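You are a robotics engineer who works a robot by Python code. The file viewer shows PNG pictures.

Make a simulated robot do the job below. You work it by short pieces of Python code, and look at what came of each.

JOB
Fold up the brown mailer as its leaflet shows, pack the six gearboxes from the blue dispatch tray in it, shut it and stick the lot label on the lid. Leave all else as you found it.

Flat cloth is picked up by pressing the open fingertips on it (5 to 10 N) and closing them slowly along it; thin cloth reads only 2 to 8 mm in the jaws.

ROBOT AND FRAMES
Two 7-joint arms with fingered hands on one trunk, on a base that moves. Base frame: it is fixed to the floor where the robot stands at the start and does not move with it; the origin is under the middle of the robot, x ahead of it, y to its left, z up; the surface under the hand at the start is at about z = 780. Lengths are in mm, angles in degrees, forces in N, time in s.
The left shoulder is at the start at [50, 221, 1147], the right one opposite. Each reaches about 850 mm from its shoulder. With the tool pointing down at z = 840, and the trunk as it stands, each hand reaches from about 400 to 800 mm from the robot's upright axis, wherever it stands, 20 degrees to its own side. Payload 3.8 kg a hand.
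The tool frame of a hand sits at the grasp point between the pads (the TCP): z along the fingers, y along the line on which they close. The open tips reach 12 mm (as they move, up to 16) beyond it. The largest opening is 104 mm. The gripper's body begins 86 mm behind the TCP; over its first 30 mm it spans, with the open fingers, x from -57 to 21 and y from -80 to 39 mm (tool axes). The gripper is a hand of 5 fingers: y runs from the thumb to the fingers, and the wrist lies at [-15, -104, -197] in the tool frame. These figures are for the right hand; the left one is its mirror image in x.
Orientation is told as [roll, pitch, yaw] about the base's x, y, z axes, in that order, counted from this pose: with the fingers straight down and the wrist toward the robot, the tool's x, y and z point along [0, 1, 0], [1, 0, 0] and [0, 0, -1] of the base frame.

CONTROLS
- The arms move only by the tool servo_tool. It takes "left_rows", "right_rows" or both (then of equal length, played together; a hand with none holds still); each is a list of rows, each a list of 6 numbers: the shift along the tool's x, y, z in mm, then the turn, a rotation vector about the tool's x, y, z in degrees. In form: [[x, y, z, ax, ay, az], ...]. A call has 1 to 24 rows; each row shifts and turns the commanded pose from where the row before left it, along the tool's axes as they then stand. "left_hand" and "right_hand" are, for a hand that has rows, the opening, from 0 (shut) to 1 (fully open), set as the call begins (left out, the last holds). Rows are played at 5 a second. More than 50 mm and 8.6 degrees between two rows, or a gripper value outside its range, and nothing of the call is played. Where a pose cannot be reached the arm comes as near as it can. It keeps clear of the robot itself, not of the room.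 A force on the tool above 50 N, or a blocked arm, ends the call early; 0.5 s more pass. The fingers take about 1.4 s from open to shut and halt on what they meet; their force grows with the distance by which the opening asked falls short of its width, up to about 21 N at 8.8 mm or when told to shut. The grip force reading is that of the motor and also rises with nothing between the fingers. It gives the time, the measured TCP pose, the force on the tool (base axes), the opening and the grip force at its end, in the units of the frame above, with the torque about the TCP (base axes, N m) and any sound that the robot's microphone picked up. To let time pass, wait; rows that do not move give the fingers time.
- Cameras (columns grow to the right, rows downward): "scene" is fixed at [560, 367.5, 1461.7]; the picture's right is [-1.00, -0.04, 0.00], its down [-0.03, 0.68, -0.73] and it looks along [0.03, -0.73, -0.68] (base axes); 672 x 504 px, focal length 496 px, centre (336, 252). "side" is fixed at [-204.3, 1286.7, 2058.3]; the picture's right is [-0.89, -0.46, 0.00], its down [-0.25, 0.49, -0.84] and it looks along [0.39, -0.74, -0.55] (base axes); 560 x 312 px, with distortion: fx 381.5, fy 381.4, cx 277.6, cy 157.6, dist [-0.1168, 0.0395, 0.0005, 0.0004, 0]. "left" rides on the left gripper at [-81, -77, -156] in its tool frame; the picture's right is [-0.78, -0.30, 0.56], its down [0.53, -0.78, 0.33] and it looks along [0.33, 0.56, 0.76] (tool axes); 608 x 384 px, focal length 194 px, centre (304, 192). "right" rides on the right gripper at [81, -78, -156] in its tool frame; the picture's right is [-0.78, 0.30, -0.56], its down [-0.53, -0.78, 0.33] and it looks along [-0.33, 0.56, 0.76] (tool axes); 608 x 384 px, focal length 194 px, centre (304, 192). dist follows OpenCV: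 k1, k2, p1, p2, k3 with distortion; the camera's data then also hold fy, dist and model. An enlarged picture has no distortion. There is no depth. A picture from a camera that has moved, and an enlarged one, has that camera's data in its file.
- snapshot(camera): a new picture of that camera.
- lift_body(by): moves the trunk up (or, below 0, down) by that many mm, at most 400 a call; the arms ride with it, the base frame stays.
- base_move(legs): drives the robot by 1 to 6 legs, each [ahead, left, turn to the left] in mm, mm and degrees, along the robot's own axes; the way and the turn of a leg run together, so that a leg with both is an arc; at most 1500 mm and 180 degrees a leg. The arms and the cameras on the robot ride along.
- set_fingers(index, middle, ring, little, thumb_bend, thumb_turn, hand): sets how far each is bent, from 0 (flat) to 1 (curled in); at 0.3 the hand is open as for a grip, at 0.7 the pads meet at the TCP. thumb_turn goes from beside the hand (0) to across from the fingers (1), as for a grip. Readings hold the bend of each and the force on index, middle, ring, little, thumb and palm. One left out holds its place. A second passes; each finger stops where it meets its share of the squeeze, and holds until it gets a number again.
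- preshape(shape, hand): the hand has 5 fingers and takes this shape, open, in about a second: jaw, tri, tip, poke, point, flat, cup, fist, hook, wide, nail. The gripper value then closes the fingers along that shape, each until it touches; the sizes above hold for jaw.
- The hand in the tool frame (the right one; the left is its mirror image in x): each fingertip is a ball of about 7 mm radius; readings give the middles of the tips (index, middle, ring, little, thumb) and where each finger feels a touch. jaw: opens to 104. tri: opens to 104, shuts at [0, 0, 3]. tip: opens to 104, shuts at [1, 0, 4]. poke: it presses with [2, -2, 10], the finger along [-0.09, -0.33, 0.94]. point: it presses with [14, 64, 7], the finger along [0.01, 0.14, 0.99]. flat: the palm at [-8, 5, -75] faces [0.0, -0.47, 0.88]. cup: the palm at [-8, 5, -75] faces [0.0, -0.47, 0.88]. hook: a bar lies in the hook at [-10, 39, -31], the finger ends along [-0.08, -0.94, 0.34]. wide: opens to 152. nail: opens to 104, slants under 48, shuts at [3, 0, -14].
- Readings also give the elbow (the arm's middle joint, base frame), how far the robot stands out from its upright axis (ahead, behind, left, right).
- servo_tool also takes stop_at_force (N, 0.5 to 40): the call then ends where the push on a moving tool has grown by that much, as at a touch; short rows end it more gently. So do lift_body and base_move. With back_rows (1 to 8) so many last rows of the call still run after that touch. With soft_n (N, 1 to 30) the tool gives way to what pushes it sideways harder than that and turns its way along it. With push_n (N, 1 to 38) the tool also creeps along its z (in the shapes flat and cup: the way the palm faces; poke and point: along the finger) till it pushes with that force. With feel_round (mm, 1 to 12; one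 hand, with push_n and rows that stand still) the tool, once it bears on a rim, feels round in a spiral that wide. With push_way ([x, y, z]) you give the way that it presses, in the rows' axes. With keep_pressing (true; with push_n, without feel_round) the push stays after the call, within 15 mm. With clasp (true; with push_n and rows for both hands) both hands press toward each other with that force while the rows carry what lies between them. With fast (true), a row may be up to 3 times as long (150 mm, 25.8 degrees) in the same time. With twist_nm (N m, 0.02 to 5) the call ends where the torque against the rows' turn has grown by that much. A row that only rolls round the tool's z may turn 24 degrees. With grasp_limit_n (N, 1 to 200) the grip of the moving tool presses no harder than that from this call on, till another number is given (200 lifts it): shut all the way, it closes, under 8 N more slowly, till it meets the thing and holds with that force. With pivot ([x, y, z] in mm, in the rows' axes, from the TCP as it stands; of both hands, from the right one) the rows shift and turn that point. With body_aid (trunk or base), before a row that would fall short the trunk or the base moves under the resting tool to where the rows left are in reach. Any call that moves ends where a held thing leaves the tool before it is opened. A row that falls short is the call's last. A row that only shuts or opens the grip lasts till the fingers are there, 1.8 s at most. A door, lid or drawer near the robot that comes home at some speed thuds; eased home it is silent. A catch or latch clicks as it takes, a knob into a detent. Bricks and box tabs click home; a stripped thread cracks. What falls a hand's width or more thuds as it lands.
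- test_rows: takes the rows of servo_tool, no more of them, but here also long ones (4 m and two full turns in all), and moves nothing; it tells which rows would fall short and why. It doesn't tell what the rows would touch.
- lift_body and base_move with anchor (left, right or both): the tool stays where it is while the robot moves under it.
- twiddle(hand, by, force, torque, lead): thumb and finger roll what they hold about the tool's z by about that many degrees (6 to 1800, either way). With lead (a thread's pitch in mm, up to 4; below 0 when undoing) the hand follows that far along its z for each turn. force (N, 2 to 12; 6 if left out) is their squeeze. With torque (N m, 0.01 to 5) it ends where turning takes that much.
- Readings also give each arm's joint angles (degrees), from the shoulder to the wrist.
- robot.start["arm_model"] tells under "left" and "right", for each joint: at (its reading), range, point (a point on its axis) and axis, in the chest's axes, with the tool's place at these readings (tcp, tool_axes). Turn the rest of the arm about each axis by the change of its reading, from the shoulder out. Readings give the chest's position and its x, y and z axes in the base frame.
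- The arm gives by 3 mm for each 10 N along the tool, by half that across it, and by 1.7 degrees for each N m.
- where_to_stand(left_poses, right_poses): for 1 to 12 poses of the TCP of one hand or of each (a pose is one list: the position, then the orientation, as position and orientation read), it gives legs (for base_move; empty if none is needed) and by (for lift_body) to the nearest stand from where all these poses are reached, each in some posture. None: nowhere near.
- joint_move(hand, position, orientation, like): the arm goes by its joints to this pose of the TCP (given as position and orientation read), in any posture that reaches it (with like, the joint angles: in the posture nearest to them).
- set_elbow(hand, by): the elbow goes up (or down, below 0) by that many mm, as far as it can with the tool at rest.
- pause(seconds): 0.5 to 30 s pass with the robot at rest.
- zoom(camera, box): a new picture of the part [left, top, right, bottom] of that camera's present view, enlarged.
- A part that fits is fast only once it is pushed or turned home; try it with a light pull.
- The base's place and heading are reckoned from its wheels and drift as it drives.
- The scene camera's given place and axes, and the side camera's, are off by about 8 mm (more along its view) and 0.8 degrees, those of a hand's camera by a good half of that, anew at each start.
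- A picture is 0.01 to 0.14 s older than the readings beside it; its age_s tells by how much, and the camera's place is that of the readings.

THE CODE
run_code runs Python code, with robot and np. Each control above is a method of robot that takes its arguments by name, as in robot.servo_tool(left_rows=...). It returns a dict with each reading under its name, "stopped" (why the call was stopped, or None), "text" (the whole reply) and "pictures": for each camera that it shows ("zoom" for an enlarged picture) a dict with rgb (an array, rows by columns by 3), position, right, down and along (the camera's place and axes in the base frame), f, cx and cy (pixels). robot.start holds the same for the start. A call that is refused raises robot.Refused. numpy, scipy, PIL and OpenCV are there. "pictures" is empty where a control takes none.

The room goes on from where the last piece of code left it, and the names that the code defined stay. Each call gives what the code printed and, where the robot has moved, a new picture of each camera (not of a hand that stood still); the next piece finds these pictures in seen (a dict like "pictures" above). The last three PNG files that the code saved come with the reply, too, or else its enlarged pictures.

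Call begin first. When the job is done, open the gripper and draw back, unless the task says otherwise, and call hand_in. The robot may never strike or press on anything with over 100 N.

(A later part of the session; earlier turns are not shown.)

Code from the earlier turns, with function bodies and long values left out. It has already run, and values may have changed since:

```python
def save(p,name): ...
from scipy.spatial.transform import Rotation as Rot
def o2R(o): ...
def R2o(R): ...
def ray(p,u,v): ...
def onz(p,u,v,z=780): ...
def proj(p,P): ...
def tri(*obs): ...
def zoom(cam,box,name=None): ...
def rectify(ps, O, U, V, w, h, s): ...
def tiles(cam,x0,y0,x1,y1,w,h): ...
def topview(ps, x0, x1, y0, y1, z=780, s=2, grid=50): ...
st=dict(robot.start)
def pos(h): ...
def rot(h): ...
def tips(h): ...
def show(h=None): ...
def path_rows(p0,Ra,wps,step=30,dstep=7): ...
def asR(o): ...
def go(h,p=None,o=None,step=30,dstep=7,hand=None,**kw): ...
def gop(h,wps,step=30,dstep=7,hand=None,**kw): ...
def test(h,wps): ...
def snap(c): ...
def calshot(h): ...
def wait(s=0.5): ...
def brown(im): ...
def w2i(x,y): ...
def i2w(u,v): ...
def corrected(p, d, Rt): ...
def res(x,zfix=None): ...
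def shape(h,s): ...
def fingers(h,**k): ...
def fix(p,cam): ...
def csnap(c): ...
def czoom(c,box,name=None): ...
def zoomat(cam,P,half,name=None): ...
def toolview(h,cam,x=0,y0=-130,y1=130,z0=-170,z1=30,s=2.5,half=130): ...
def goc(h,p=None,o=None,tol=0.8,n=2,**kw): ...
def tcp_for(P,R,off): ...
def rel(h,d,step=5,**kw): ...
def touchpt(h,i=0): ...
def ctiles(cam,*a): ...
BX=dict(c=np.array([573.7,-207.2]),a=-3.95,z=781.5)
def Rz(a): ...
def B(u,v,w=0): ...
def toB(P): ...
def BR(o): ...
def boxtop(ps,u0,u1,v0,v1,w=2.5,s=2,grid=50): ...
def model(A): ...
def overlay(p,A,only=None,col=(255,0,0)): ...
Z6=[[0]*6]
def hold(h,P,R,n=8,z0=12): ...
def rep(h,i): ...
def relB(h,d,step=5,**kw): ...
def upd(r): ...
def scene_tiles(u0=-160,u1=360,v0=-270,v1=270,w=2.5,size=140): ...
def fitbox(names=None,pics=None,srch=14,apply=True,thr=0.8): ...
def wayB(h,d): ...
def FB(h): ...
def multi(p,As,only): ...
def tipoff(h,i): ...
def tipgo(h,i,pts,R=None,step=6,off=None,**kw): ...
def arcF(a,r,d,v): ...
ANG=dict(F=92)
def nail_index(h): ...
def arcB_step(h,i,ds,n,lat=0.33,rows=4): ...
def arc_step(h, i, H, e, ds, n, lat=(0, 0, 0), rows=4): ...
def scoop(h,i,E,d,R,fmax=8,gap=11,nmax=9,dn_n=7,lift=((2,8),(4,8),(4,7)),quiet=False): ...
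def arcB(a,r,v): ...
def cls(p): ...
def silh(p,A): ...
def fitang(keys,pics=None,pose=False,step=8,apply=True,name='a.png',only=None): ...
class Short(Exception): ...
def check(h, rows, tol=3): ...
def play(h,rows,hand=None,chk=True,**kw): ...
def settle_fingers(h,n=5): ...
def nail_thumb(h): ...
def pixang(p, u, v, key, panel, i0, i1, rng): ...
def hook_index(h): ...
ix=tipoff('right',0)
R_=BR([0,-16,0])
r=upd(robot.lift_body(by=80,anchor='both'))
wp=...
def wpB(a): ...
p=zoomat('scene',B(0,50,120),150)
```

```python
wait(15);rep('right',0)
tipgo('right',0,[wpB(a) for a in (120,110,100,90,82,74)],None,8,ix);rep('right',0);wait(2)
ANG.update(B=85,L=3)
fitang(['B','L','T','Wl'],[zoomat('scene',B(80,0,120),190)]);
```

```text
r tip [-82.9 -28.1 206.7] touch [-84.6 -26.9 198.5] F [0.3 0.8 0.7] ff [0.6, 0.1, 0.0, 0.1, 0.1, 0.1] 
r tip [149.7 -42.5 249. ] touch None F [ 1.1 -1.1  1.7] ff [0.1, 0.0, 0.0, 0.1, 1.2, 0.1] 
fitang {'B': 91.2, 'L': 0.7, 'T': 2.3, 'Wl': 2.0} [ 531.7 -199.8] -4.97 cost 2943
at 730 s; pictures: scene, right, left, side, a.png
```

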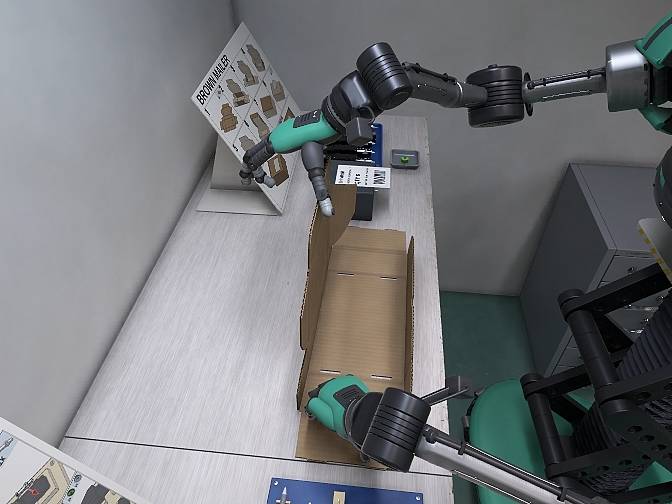

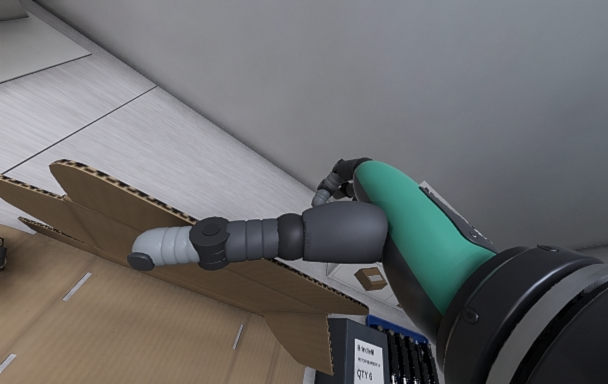

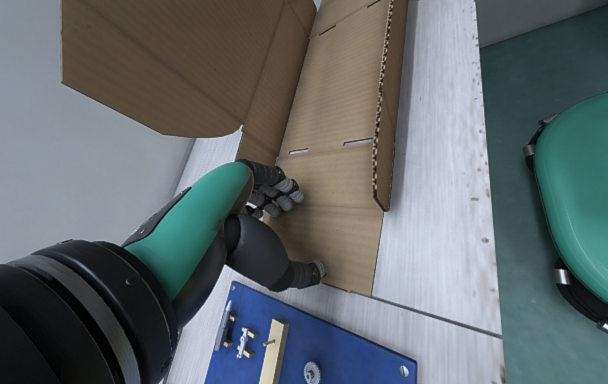

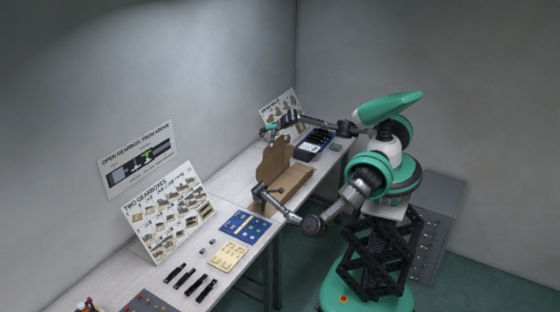

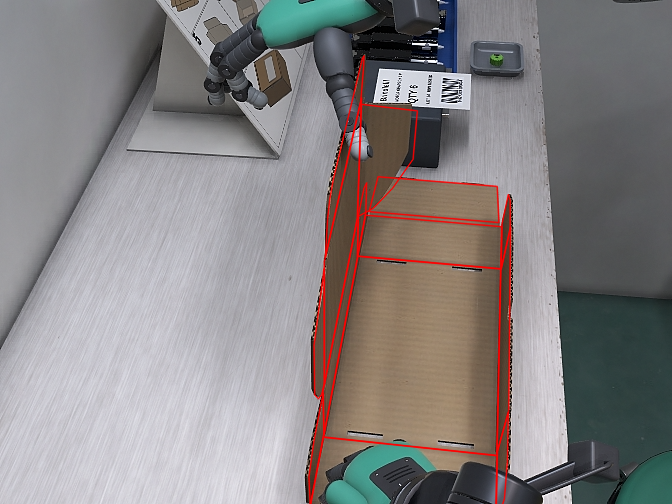

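```python
rel('right',[0,0,60],10)
go('right',B(-20,-230,330),BR([0,-10,20]));wait(2)
fitang(['B','L','T','Wl','Wr','F'],[zoomat('scene',B(30,0,120),190)]);
```

```text
fitang {'B': 91.2, 'L': 0.7, 'T': 2.3, 'Wl': 2.0, 'Wr': 52.5, 'F': 86.8} [ 531.7 -199.8] -4.97 cost 2773
at 737 s; pictures: scene, right, side, a.png
```

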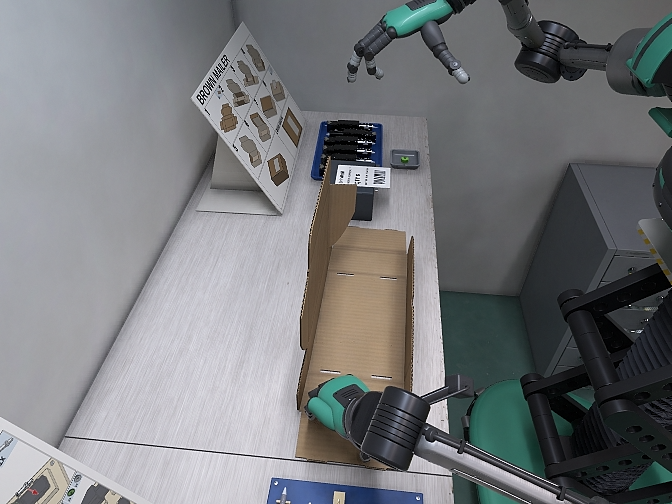

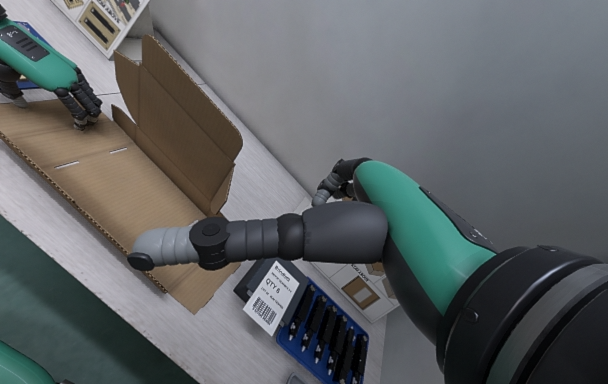

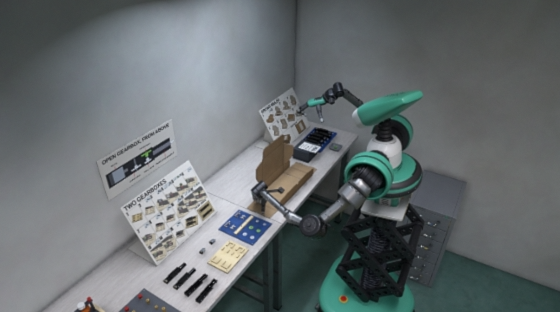

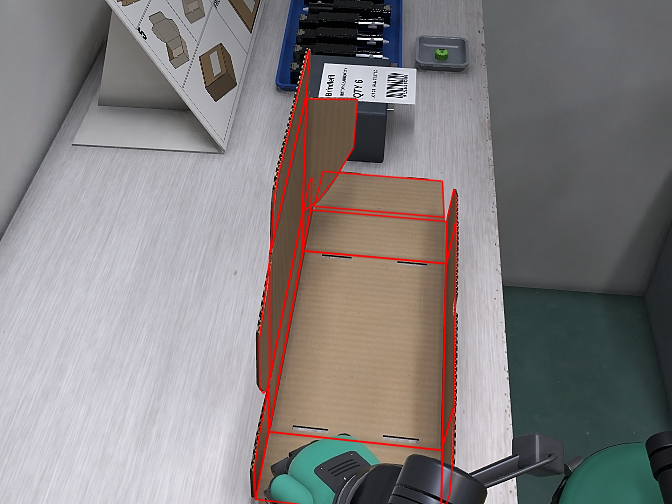

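```python
def arcE(su,sv,a,r=60,d=9,z=22):
    a=np.radians(a);return (su*77.2-su*r*np.sin(a)+su*d*np.cos(a),sv*112.3+sv*r*np.cos(a)+sv*d*np.sin(a),z)
go('right',B(-50,-190,200),BR([0,0,30]))
shape('right','jaw');settle_fingers('right');play('right',Z6*2,hand=0.5);thr=tipoff('right',4);print(st['right_fingertips'])
fitbox(['ir1','ir2','s3','s4','s1','s2'])
R_=BR([0,0,30])
tipgo('right',4,[(-100,-172,100),(-100,-172,24)],R_,15,thr);rep('right',4)
for seg in ([0,15,30,45,60],[75,90,100,110,120]):
    tipgo('right',4,[(arcE(-1,-1,a),BR([0,0,30+40*a/120])) for a in seg],None,6,thr);rep('right',4)
wait(10);rep('right',4)
tipgo('right',4,[(arcE(-1,-1,a),BR([0,0,30+40*a/120])) for a in (105,90,75,65)],None,6,thr);rep('right',4)
ANG['EFr']=90
p=zoomat('scene',B(-40,-120,30),70)
save(multi(p,[dict(ANG,EFr=a) for a in(80,90,100)],['EFr']),'a.png')
```

```text
[[6.1, 32.1, 4.3], [-10.9, 33.1, 4.7], [-28.1, 33.8, 0.4], [-42.9, 34.4, -12.0], [0.3, -34.0, 3.4]]
fit [ 531.4 -199.9   -5.2] {'ir2': 0.2, 's3': 0.3, 's4': 0.2, 's1': 0.2, 's2': 0.1}
r tip [ -99.7 -171.6   24.3] touch None F [-0.   0.3 -0.4] ff [0.0, 0.0, 0.1, 0.0, 0.0, 0.0] 
r tip [ -30.3 -151.1   20.4] touch [ -26.6 -144.7   21.3] F [-0.4 -0.3  0. ] ff [0.0, 0.0, 0.0, 0.1, 0.6, 0.0] 
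r tip [-18.8 -90.9  22.5] touch [-22.5 -84.5  23.1] F [ 0.1 -0.3  0.1] ff [0.0, 0.0, 0.1, 0.0, 0.8, 0.0] 
r tip [-18.6 -90.2  23. ] touch [-22.1 -84.5  22.6] F [ 0.1 -0.3  0.8] ff [0.1, 0.0, 0.1, 0.1, 0.4, 0.0] 
r tip [ -27.3 -146.2   23.1] touch None F [-0.1 -0.5 -0.3] ff [0.0, 0.0, 0.0, 0.0, 0.1, 0.1]
at 766 s; pictures: scene, right, side, a.png
```

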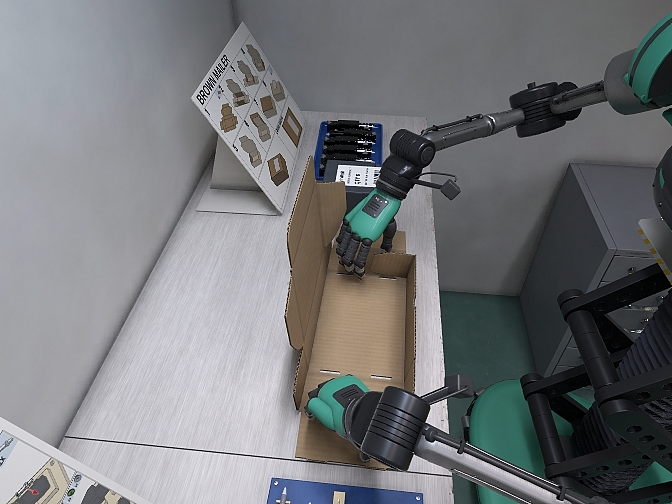

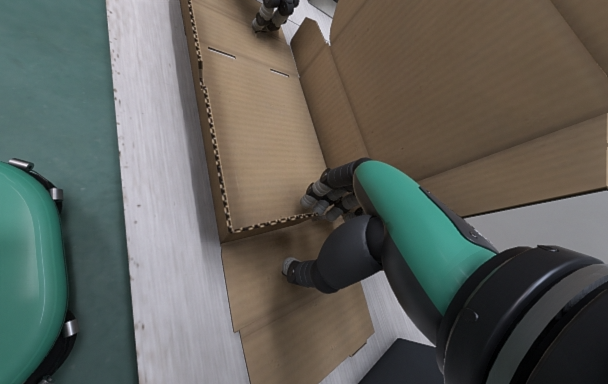

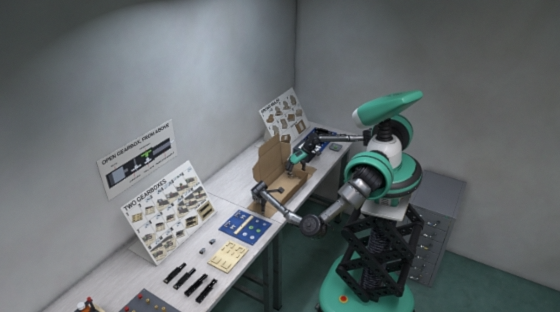

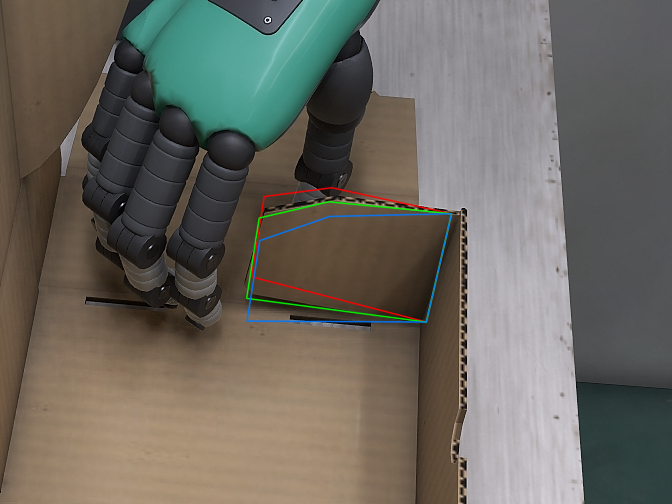

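```python
print(st['right_finger forces'])
tipgo('right',4,[(-45,-146,40),(-60,-150,100),(-70,-190,140)],BR([0,0,40]),10,thr);wait(1)
ANG['EFr']=89
fitang(['B','L','Wr','F'],[zoomat('scene',B(30,0,120),190)]);
```

```text
[0.0, 0.0, 0.0, 0.0, 0.1, 0.1]
fitang {'B': 85.0, 'L': 1.1, 'Wr': 50.2, 'F': 83.8} [ 531.4 -199.9] -5.2 cost 2973
at 771 s; pictures: scene, right, side, a.png
```

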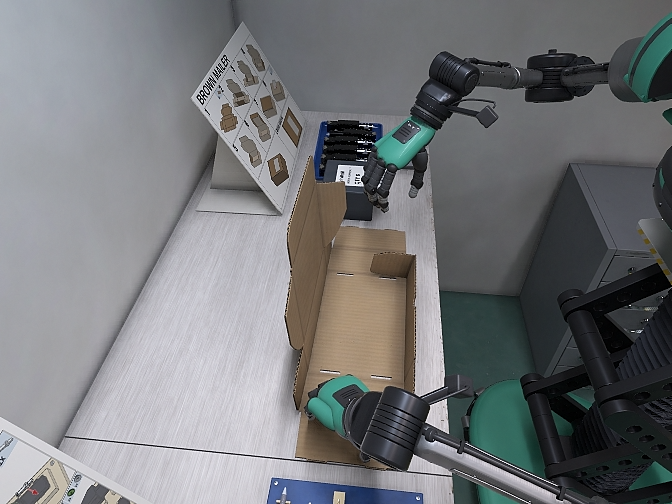

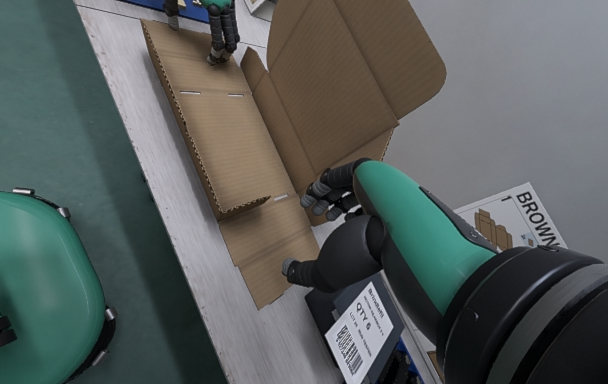

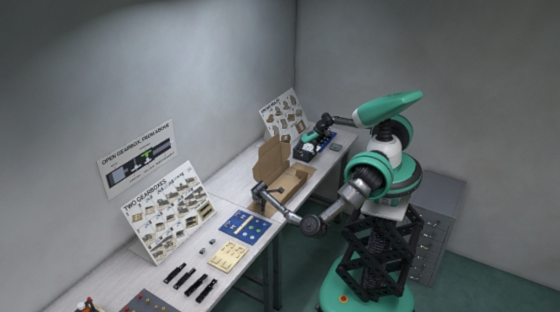

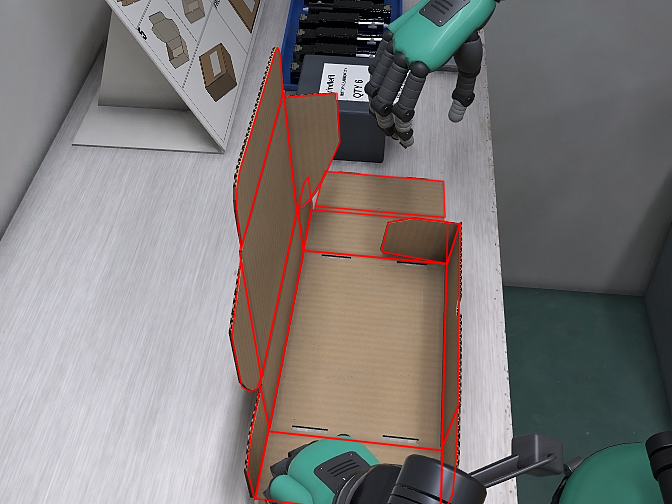

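```python
MCP=np.array([[12,31,-88],[-9,34,-86],[-29,29,-88],[-47,22,-92]],float)
LEN=[(45,25,16),(45,26,16),(44,25,16),(38,21,15)]
def hand_spheres(h,T=None):
    T=np.array(st[h+'_fingertips'] if T is None else T,float).copy();sx=1 if h=='right' else -1;T[:,0]*=sx
    S=[]
    def cap(n,a,b,ra,rb):
        k=max(2,int(np.linalg.norm(np.subtract(b,a))/6)+1)
        for t in np.linspace(0,1,k): S.append((n,np.array(a)*(1-t)+np.array(b)*t,ra*(1-t)+rb*t))
    for i,n in enumerate(('index','middle','ring','little')):
        l1,l2,l3=LEN[i];d=T[i]-MCP[i];D=np.hypot(d[1],d[2])
        qs=np.radians(np.arange(0,111,1.));E=np.c_[l1+l2*np.cos(qs)+l3*np.cos(1.75*qs),l2*np.sin(qs)+l3*np.sin(1.75*qs)]
        k=np.argmin(abs(np.linalg.norm(E,axis=1)-D));q=qs[k];a=np.arctan2(d[2],d[1])-np.arctan2(E[k,1],E[k,0])
        P=MCP[i]+[d[0]*.5,l1*np.cos(a),l1*np.sin(a)];Dp=P+[d[0]*.3,l2*np.cos(a+q),l2*np.sin(a+q)]
        cap(n,MCP[i],P,9.5,9);cap(n,P,Dp,8.5,7.5);cap(n+'_tip',Dp,T[i],7.2,7)
        cap('palm',MCP[i]+[0,-6,-5],[-15+(MCP[i][0]+17)*.55,-48,-128],13,17)
    C=np.array([8,-38,-92.]);d=T[4]-C;D=np.linalg.norm(d);u=d/D;o=np.array([0.15,-1,0.1]);o-=u*(o@u);o/=np.linalg.norm(o)
    b=np.sqrt(max(0,108**2-D**2))*0.42
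    M=C+d*.42+o*b*.75;I=C+d*.82+o*b*.9
    cap('thumb',C,M,16,12);cap('thumb',M,I,10,9);cap('thumb_tip',I,T[4],8,7.7)
    cap('wrist',[-15,-72,-150],[-15,-104,-197],38,45)
    cap('cam',[25,-95,-185],[81,-82,-163],8,8);S.append(('cam',np.array([85,-85,-166.]),24))
    return [s[0] for s in S],np.array([s[1] for s in S])*[sx,1,1],np.array([s[2] for s in S])
def polydist(P,Q):
    n=np.cross(P[1]-P[0],P[2]-P[0]);n/=np.linalg.norm(n);hgt=(Q-P[0])@n;ins=np.ones(len(Q),bool);best=np.full(len(Q),1e9)
    for a,b in zip(P,np.roll(P,-1,0)):
        e=b-a;t=np.clip((Q-a)@e/(e@e),0,1);best=np.minimum(best,np.linalg.norm(Q-a-t[:,None]*e,axis=1));ins&=(np.cross(e,Q-a)@n>=0)
    return np.where(ins,abs(hgt),best)
DISP=(np.array([505,-575,780.]),np.array([622,-470,875.]))
def clear(h,p,R,A=None,T=None,lim=6,skip=()):
    N,C,Rad=hand_spheres(h,T);Q=p+C@R.T;out={}
    items={n:polydist(P,Q)-1.5-Rad for n,P in model(ANG if A is None else A).items()}
    items['table']=Q[:,2]-780-Rad+1e3*(Q[:,0]<375)
    items['disp']=np.linalg.norm(np.maximum(0,np.maximum(DISP[0]-[45,0,0]-Q,Q-DISP[1])),axis=1)-Rad
    for n,d in items.items():
        if n in skip: continue
        for k in np.where(d<lim)[0]: out[(N[k],n)]=min(out.get((N[k],n),99),round(float(d[k]),1))
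    return ' '.join('%s/%s:%.0f'%(a,b,c) for (a,b),c in out.items())
play('right',Z6*2,hand=0.9);ix=tipoff('right',0)
for a in (0,30,60,90,105,120):
    R_=BR([0,0,25]);print(a,clear('right',tcp_for(B(*arcE(1,-1,a,61)),R_,ix),R_,dict(ANG,EBr=a)))
for q in [(105,-174,140),(105,-174,80),(105,-174,24)]: print(q,clear('right',tcp_for(B(*q),R_,ix),R_))
```

```text
0 index/EBr:-8 index_tip/EBr:-8 middle/EBr:1 middle_tip/EBr:2
30 index/EBr:-9 index_tip/EBr:-7
60 index/EBr:-4 index_tip/EBr:-3
90 index/EBr:1 index_tip/EBr:0
105 index/EBr:4 index_tip/EBr:1
120 index/EBr:6 index_tip/EBr:1
(105, -174, 140) 
(105, -174, 80) 
(105, -174, 24)
at 772 s; pictures: scene, right, side
```

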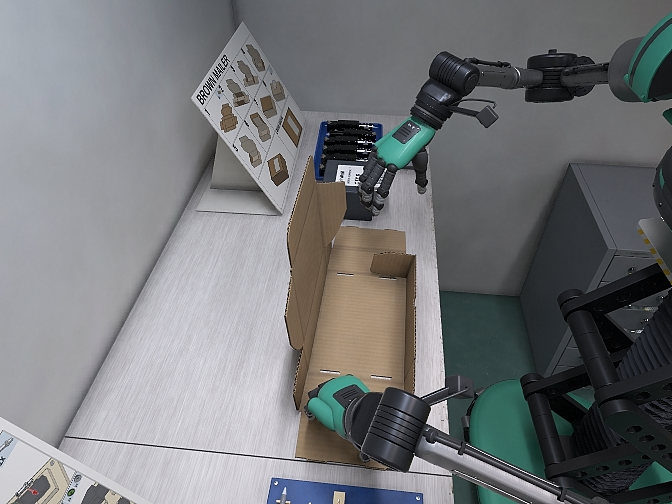

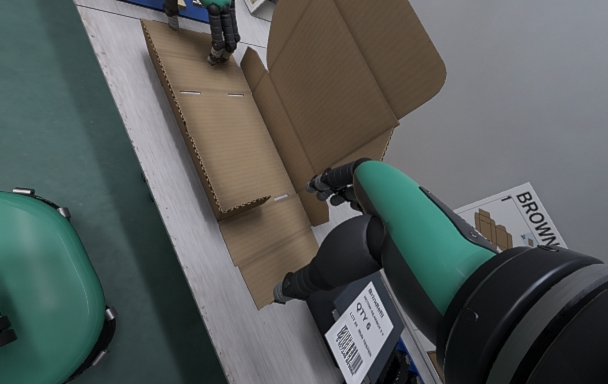

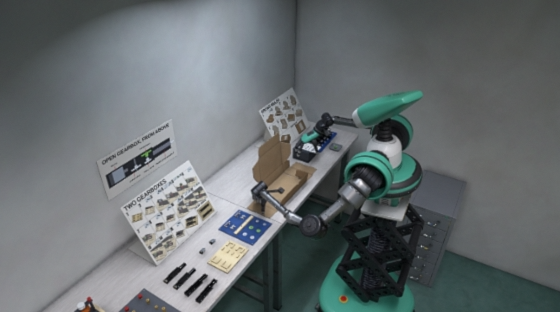

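```python
def sweep(h,i,pts,R,off=None,A=None,lim=5,n=6,skip=()):
    off=tipoff(h,i) if off is None else off;p0,R0_=pos(h),rot(h);bad=[]
    for q in pts:
        Rq=R
        if len(q)==2: q,Rq=q
        p1=tcp_for(B(*q),Rq,off);rv=Rot.from_matrix(R0_.T@Rq).as_rotvec()
        for t in np.linspace(0,1,n)[1:]:
            c=clear(h,p0+(p1-p0)*t,R0_@Rot.from_rotvec(rv*t).as_matrix(),A,lim=lim,skip=skip)
            if c: bad.append((np.round(toB(p0+(p1-p0)*t)).tolist(),c))
        p0,R0_=p1,Rq
    return bad
def safego(h,i,pts,R,step=20,off=None,lim=3,skip=(),**kw):
    b=sweep(h,i,pts,R,off,lim=lim,skip=skip)
    if b: raise Short('clearance '+str(b[:4]))
    return tipgo(h,i,pts,R,step,off,**kw)
R_=BR([0,0,25])
safego('right',0,[(0,-190,140),(108,-180,110),(105,-174,24)],R_);rep('right',0)
for seg in ([0,15,30,45,60],[75,90,100,110,121]):
    tipgo('right',0,[arcE(1,-1,a,61) for a in seg],R_,6,ix);rep('right',0)
wait(10);rep('right',0);print(st['right_finger forces'])
tipgo('right',0,[arcE(1,-1,a,61) for a in (105,90,75,65)],R_,6,ix)
ANG['EBr']=90
safego('right',0,[(10,-170,40),(-20,-180,140)],R_)
fitang(['B','L','Wr','F'],[zoomat('scene',B(30,0,120),190)],name=None)
p=zoomat('scene',B(0,-120,30),70)
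save(multi(p,[dict(ANG,EFr=a,EBr=a) for a in(80,90,100)],['EFr','EBr']),'a.png')
```

```text
r tip [ 106.2 -173.6   22.8] touch None F [ 0.6  0.3 -0.7] ff [0.0, 0.0, 0.0, 0.0, 0.1, 0.1] 
  gop right err 4.7 None
r tip [  29.6 -153.9   25.2] touch [  22.4 -148.5   50.6] F [ 2.5 -3.2  1.3] ff [3.9, 0.1, 0.1, 0.0, 0.0, 0.0] 
  gop right err 5.4 None
r tip [ 19.2 -88.3  16.1] touch [ 24.8 -80.9  18.6] F [-1.1  0.5 -0.1] ff [0.5, 0.4, 0.0, 0.0, 0.0, 0.0] 
r tip [ 19.  -89.   15.1] touch None F [-0.8 -1.3  0.5] ff [0.0, 0.6, 0.1, 0.0, 0.0, 0.0] 
[0.0, 0.6, 0.1, 0.0, 0.0, 0.0]
fitang {'B': 89.2, 'L': -0.2, 'Wr': 55.0, 'F': 80.5} [ 531.4 -199.9] -5.2 cost 3303
at 797 s; pictures: scene, right, side, a.png
```

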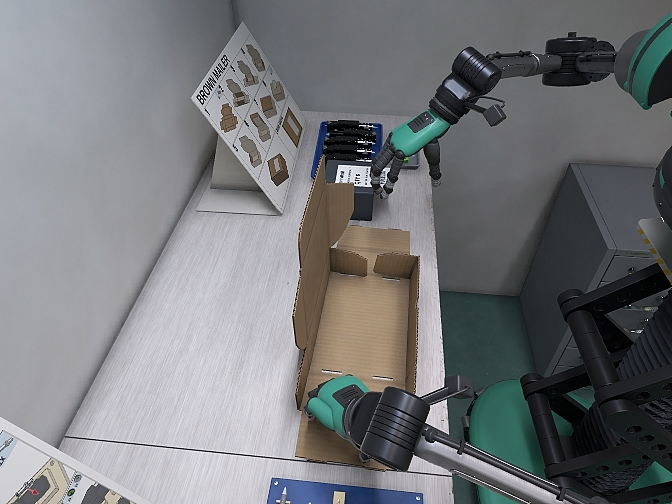

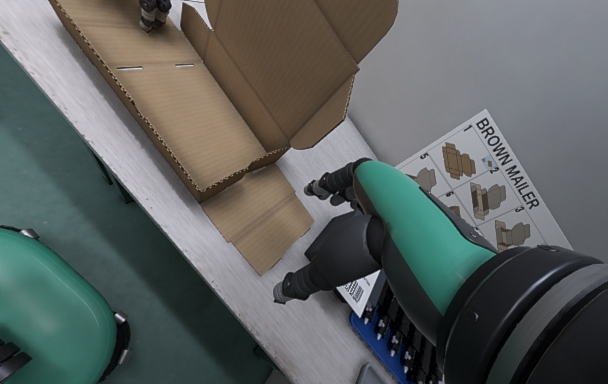

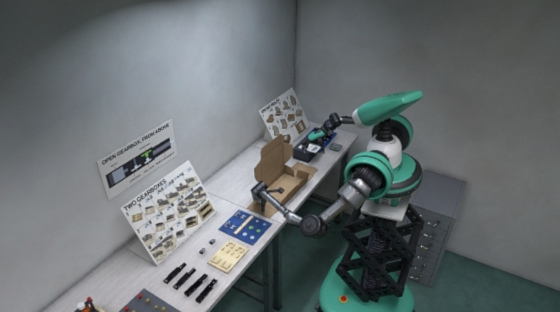

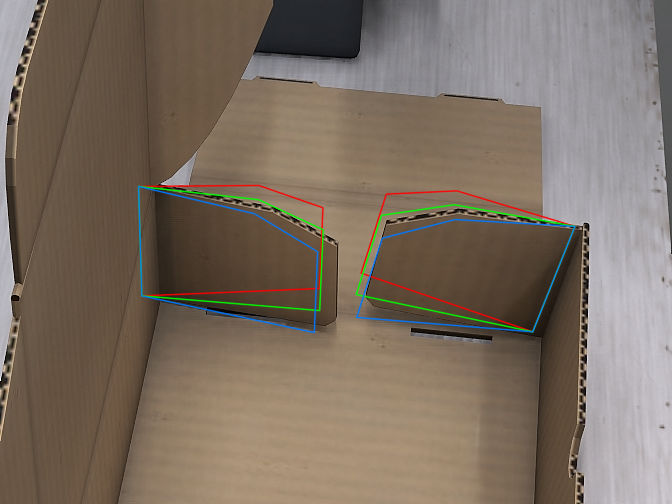

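```python
ANG.update(EFr=91,EBr=94)
rel('left',[0,0,30],10)
go('left',B(-40,240,150),BR([0,0,-35]))
fitbox(['il1','il2','ir1','ir2','s3','s4','s1','s2'],thr=0.7)
fitang(['B','L','Wr','F'],[zoomat('scene',B(30,0,120),190)])
play('right',Z6*2,hand=0.5)
for u_,v_,y_ in((-18,-50,45),(-20,-45,35),(-15,-40,40)):
    print(u_,v_,y_,clear('right',B(u_,v_,15),BR([0,0,y_]),lim=10,skip=('base','table')))
```

```text
fit [ 527.5 -199.2   -6.2] {'il1': 0.3, 'il2': 0.2, 'ir2': 3.6, 's3': 0.4, 's4': 0.3}
fitang {'B': 88.0, 'L': 0.5, 'Wr': 51.0, 'F': 83.5} [ 527.5 -199.2] -6.17 cost 2593
-18 -50 45 
-20 -45 35 thumb/F:4 thumb_tip/F:5
-15 -40 40
at 802 s; pictures: scene, right, left, side, a.png
```

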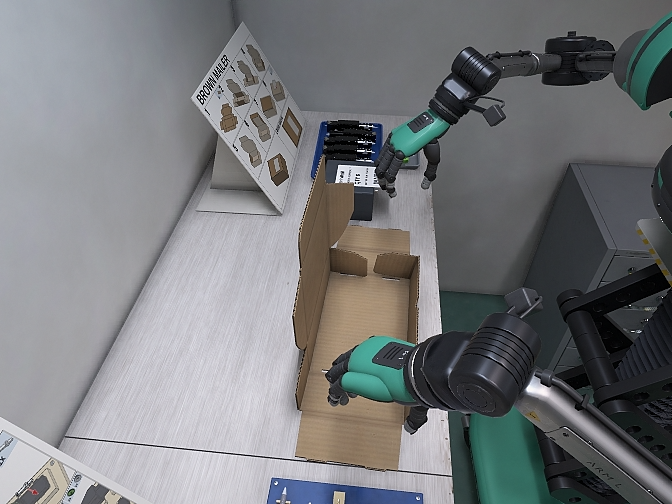

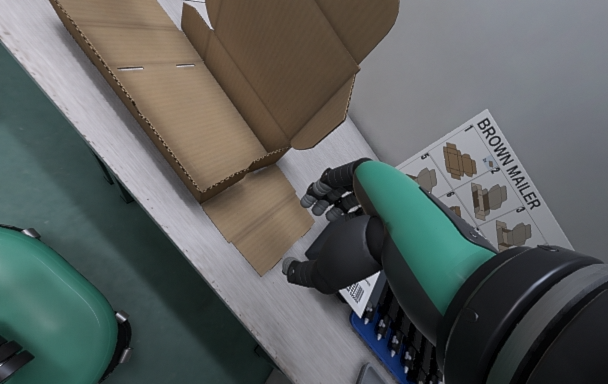

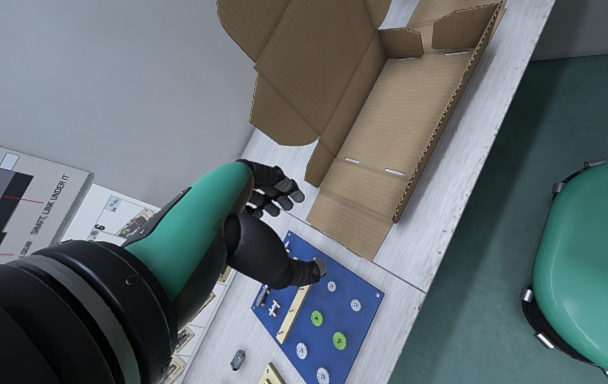

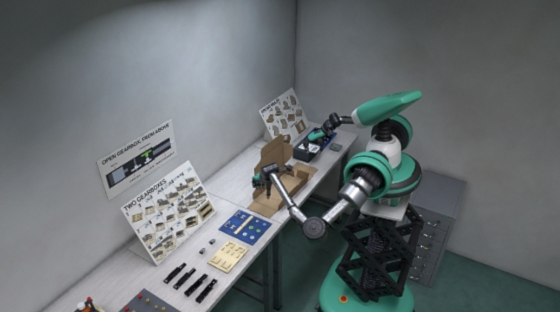

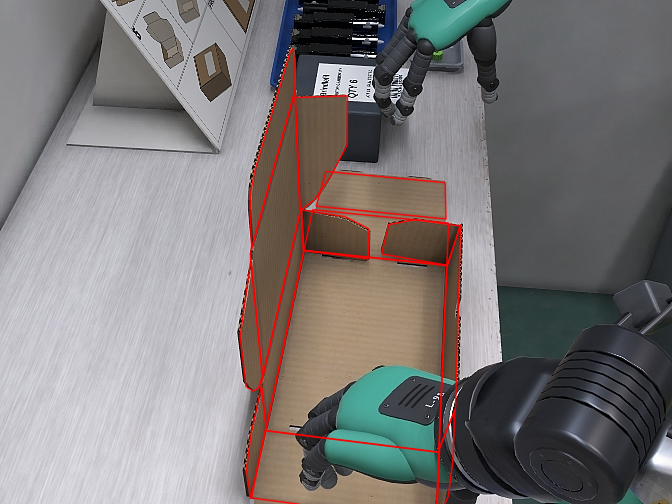

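```python
Z3=np.zeros(3)
Rh=BR([0,0,45]);safego('right',0,[(-30,-120,150),(-14,-45,120),(-14,-45,50)],Rh,20,Z3)
goc('right',B(-14,-45,26),Rh,n=1);rel('right',[0,0,-18],2,stop_at_force=2);play('right',Z6*5,push_n=20,keep_pressing=True);show('right')
play('left',Z6*2,hand=0.5);th=tipoff('left',4)
for a in (0,30,60,90,120):
    R_=BR([0,0,-30-30*a/120]);print(a,clear('left',tcp_for(B(*arcE(-1,1,a)),R_,th),R_,dict(ANG,EFl=a)))
Tl=np.array([[-5.8,54,3],[11.4,54,3.4],[27,55,.6],[42.6,53,-18],[0,-55,2]])
for a in (0,30,60,90,120):
    R_=BR([0,10*max(0,1-a/90),-50+25*a/120]);print(a,clear('left',tcp_for(B(*arcE(1,1,a,62,9,19)),R_,Tl[0]),R_,dict(ANG,EBl=a,EFl=90),T=Tl))
```

```text
R p [ 514.  -242.2  794.3] o [-0.2 -0.4 38.4] F [-0.9 -2.9 21.2] w 52.1 ff [4.9, 3.0, 0.0, 0.0, 12.6, 0.0] t 810.2 
0 thumb_tip/EFl:-3
30 thumb_tip/EFl:-2
60 thumb_tip/EFl:-1
90 thumb_tip/EFl:-0
120 thumb/EFl:5 thumb_tip/EFl:1
0 index/EBl:-5 index_tip/EBl:-3
30 index/EBl:-4 index_tip/EBl:-3
60 index/EBl:-2 index_tip/EBl:-1
90 index/EBl:2 index_tip/EBl:0
120 index/EBl:5 index_tip/EBl:1
at 812 s; pictures: scene, right, left, side
```

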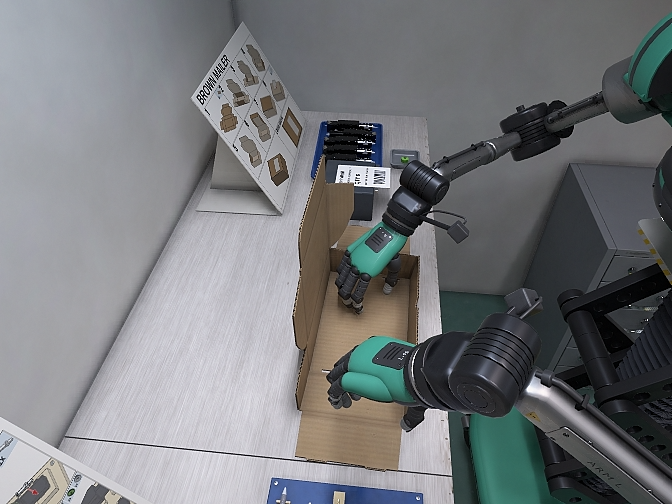

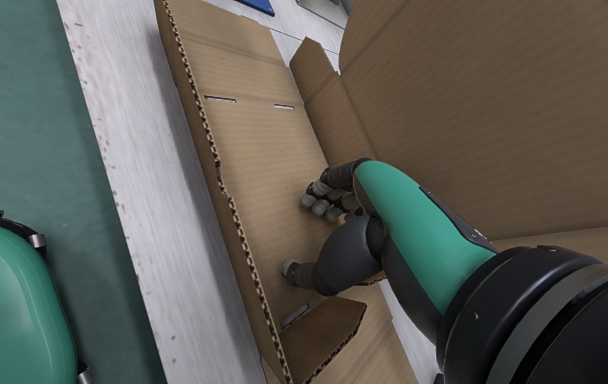

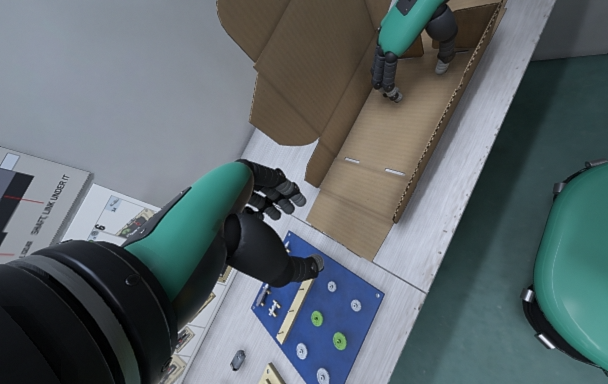

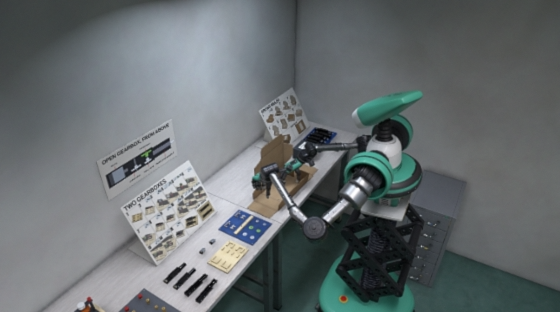

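```python
R_=BR([0,0,-30])
safego('left',4,[(-102,172,100),(-102,172,24)],R_,15,th)
wpE=lambda a:(arcE(-1,1,a),BR([0,0,-30-30*a/120]))
for seg in ([0,15,30,45,60],[75,90,100,110,121]):
    tipgo('left',4,[wpE(a) for a in seg],None,6,th);rep('left',4)
wait(10)
tipgo('left',4,[wpE(a) for a in (105,90,75,70)],None,6,th)
ANG['EFl']=90
tipgo('left',4,[(-25,150,100),(-20,210,130)],BR([0,0,-40]),15,th)
play('left',Z6*2,hand=0.9);ix=tipoff('left',0)
wpE=lambda a:(arcE(1,1,a,62,9,20),BR([0,12*max(0,1-a/110),-45+20*a/120]))
R_=wpE(0)[1]
safego('left',0,[(20,195,130),(104,190,110),(100,176,24)],R_,20,ix)
for seg in ([0,15,30],[45,60],[75,90,100,110,119]):
    tipgo('left',0,[wpE(a) for a in seg],None,6,ix);rep('left',0)
wait(10)
tipgo('left',0,[wpE(a) for a in (105,90,75,65)],None,6,ix)
ANG['EBl']=90
safego('left',0,[(10,170,45),(-20,220,150)],BR([0,0,-35]),20,ix)
fitbox(['il1','il2','ir1','ir2','s3','s4','s1','s2'],thr=0.7)
p=zoomat('right',B(0,112,30),90)
save(multi(p,[dict(ANG,EFl=a,EBl=a) for a in(80,90,100)],['EFl','EBl']),'a.png')
```

```text
l tip [-31.8 150.1  21.7] touch [-28.2 143.9  21.2] F [-0.8 -0.1  0.5] ff [0.0, 0.0, 0.0, 0.0, 0.8, 0.0] 
l tip [-18.3  89.1  21.5] touch [-21.6  83.2  21. ] F [-0.5  0.7  1. ] ff [0.0, 0.0, 0.0, 0.1, 0.7, 0.0] 
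l tip [ 55.  170.4  19.7] touch [ 46.5 166.8  55.2] F [ 0.7 -0.5  1.2] ff [0.8, 0.0, 0.0, 0.0, 0.0, 0.0] 
l tip [ 28.5 152.   19.9] touch [ 20.4 147.   46.7] F [ 0.6  0.5 -0.4] ff [0.8, 0.1, 0.0, 0.0, 0.0, 0.0] 
l tip [18.1 89.7 19.3] touch [22.6 83.4 21.4] F [-0.7  0.1  0. ] ff [0.7, 0.1, 0.1, 0.1, 0.0, 0.0] 
fit [ 527.4 -198.6   -6.2] {'il1': 0.3, 'il2': 0.3, 's1': 0.8}
at 866 s; pictures: scene, left, side, a.png
```

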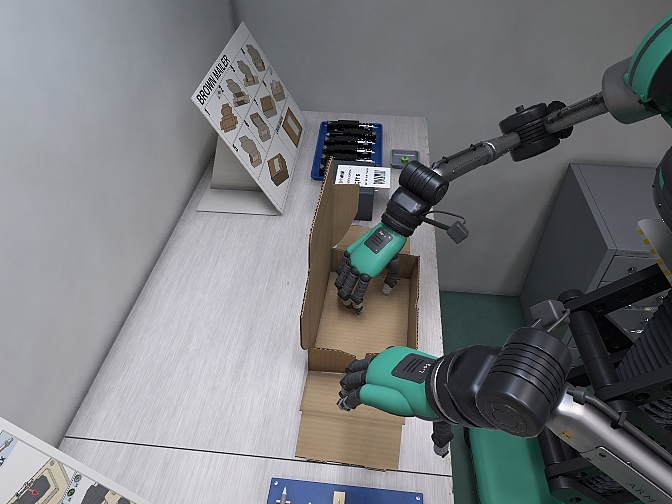

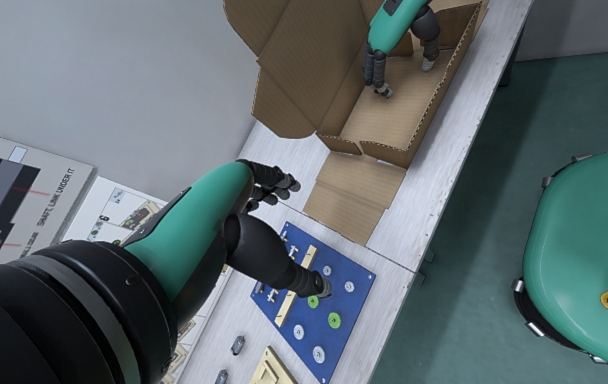

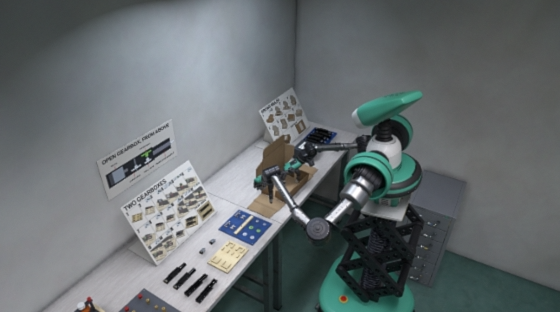

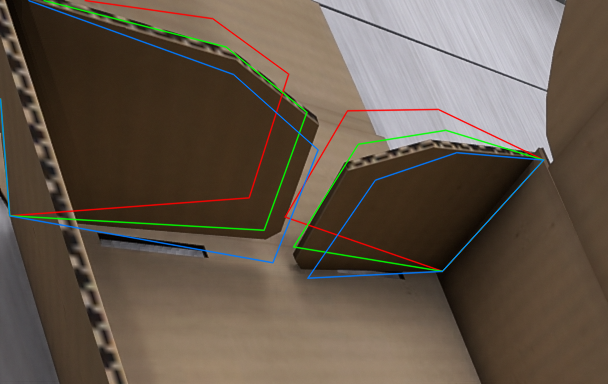

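```python
ANG.update(EFl=91,EBl=93,B=91)
go('left',B(-60,330,200),BR([0,0,-60]))
pl=zoomat('left',B(0,265,0),110)
save(boxtop([pl],-130,130,170,350,0,4,20),'a.png');save(pl,'b.png')
nail_thumb('left');th=tipoff('left',4)
for y_ in(-90,-110):
    R_=BR([0,0,y_]);print(test('left',[(tcp_for(B(0,262,8),R_,th),R_)])[:80])
```

```text
[[-5.0, -15.6, -37.7], [9.1, -2.6, -46.9], [24.2, -6.9, -56.4], [36.5, -7.2, -61.9], [-2.6, -30.4, -15.3]] [0.9, 0.93, 0.95, 0.96, 0.4, 1.0]
every row is in reach
left fingertips at the last pose, as now bent (base frame)
every row is in reach
left fingertips at the last pose, as now bent (base frame)
at 876 s; pictures: scene, left, side, a.png, b.png
```

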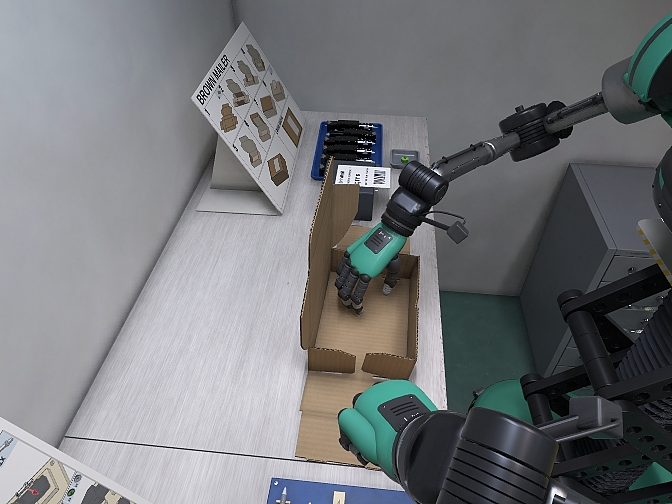

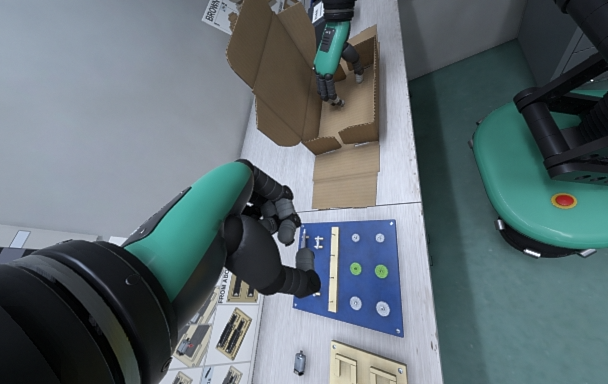

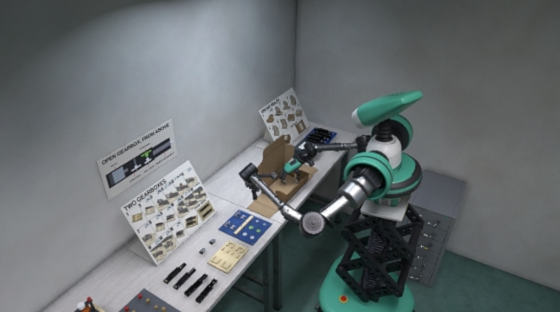

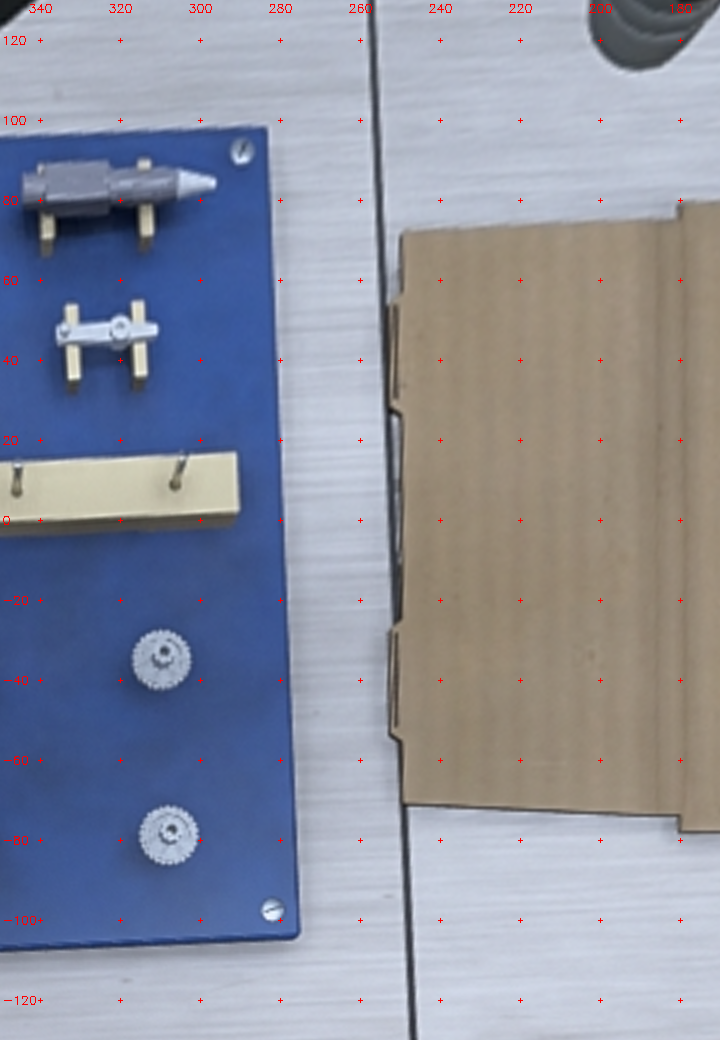

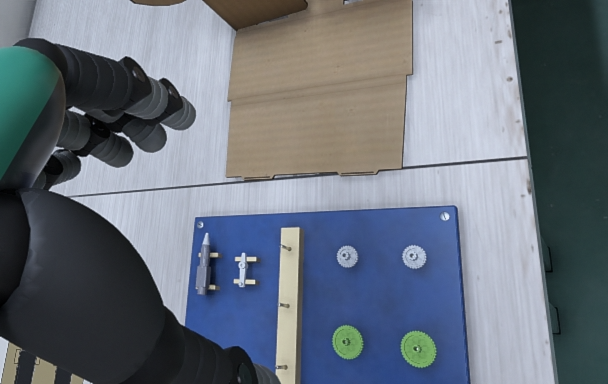

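```python
def move_box(h,du,dv,da=0,v0=0,zg=44):
    R_=BR([0,0,0])
    safego(h,0,[(-79,v0,115)],R_,20,Z3);play(h,Z6*2,hand=0.4)
    goc(h,B(-79,v0,zg),R_,n=1,step=15)
    play(h,Z6*3,hand=0.0,grasp_limit_n=8);show(h)
    c0=B(0,0,0);Q=Rz(da);c1=B(du,dv,0)
    gop(h,[(c1+Q@(pos(h)-c0),Q@rot(h))],6,2);show(h)
    BX['c']=c1[:2];BX['a']+=da
    play(h,Z6*3,hand=0.4,grasp_limit_n=200);rel(h,[0,0,65],15)
rel('right',[0,0,100],15)
move_box('right',0,-12,0,v0=-25)
go('right',B(-40,-60,150),BR([0,0,30]))
fitbox(['il1','il2','ir1','ir2','s3','s4','s1','s2'],thr=0.7)
pl=zoomat('left',B(0,265,0),110)
save(boxtop([pl],-130,130,170,350,0,3,20),'a.png')
```

```text
R p [ 447.1 -215.8  824. ] o [-0.1 -0.1 -6.4] F [-0.6 -0.5  0.1] w 0.0 ff [4.3, 1.5, 0.9, 0.0, 6.9, 0.0] t 884.8 
R p [ 445.1 -227.5  825.4] o [ 0.  -0.1 -6.4] F [0.2 0.8 2.3] w 0.0 ff [4.5, 1.6, 1.6, 0.0, 7.2, 0.0] t 885.6 
fit [ 527.2 -212.9   -6.2] {'il1': 2.1, 'ir2': 6.0, 's4': 4.0, 's1': 0.8, 's2': 0.4}
at 890 s; pictures: scene, right, side, a.png
```

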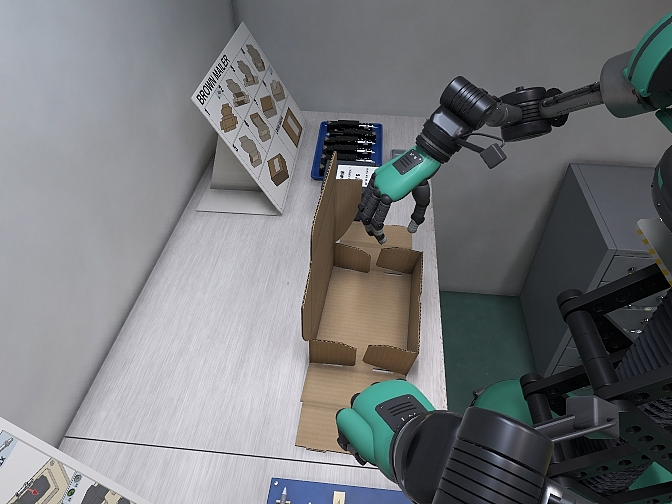

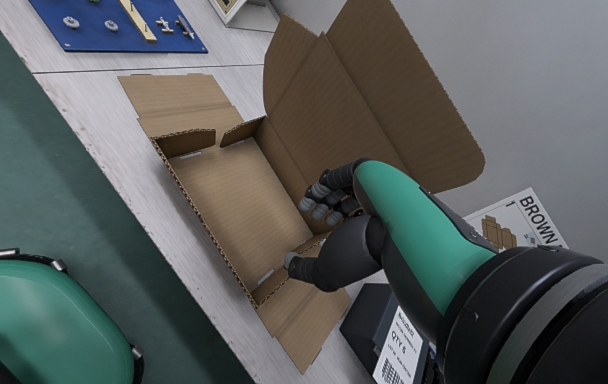

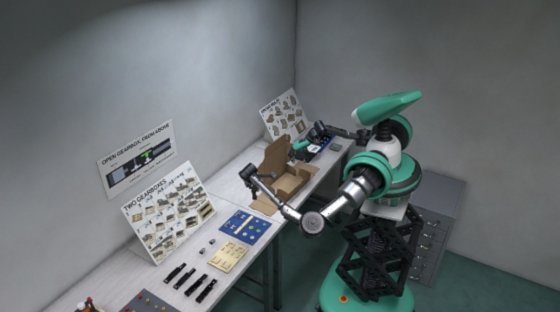

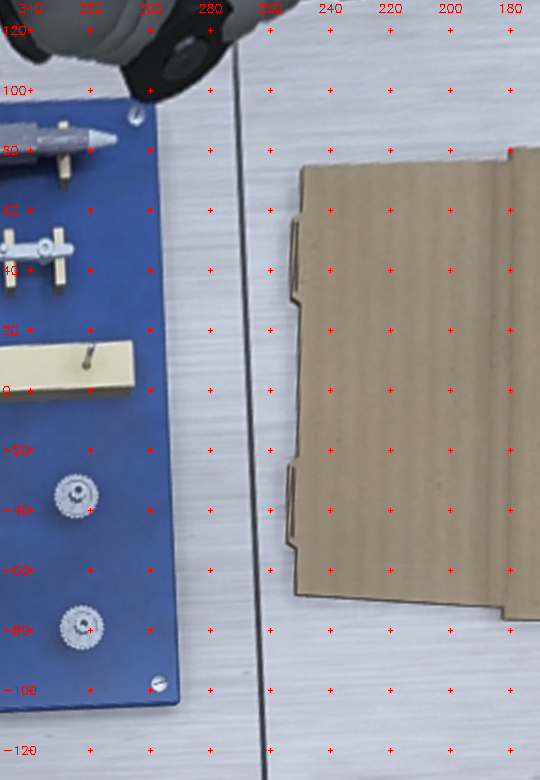

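```python
go('left',B(-100,400,230),BR([0,0,-60]))
go('right',B(-70,-260,200),BR([0,0,30]))
pics=scene_tiles();fitbox(['il1','il2','ir1','ir2','s3','s4','s1','s2'],pics,thr=0.7)
fitang(['B','L','Wr','F'],[zoomat('scene',B(0,0,100),210)],pose=True)
pr=zoomat('right',B(0,-240,0),120)
save(boxtop([pr],-130,130,-330,-150,0,3,20),'b.png')
```

```text
fit [ 524.9 -212.9   -7.1] {'il1': 0.1, 'il2': 0.1, 'ir2': 3.0, 's4': 0.2, 's1': 1.2, 's2': 0.2}
fitang {'B': 91.5, 'L': -0.2, 'Wr': 54.5, 'F': 80.2} [ 524.9 -214.4] -6.96 cost 3090
at 894 s; pictures: scene, right, left, side, a.png, b.png
```

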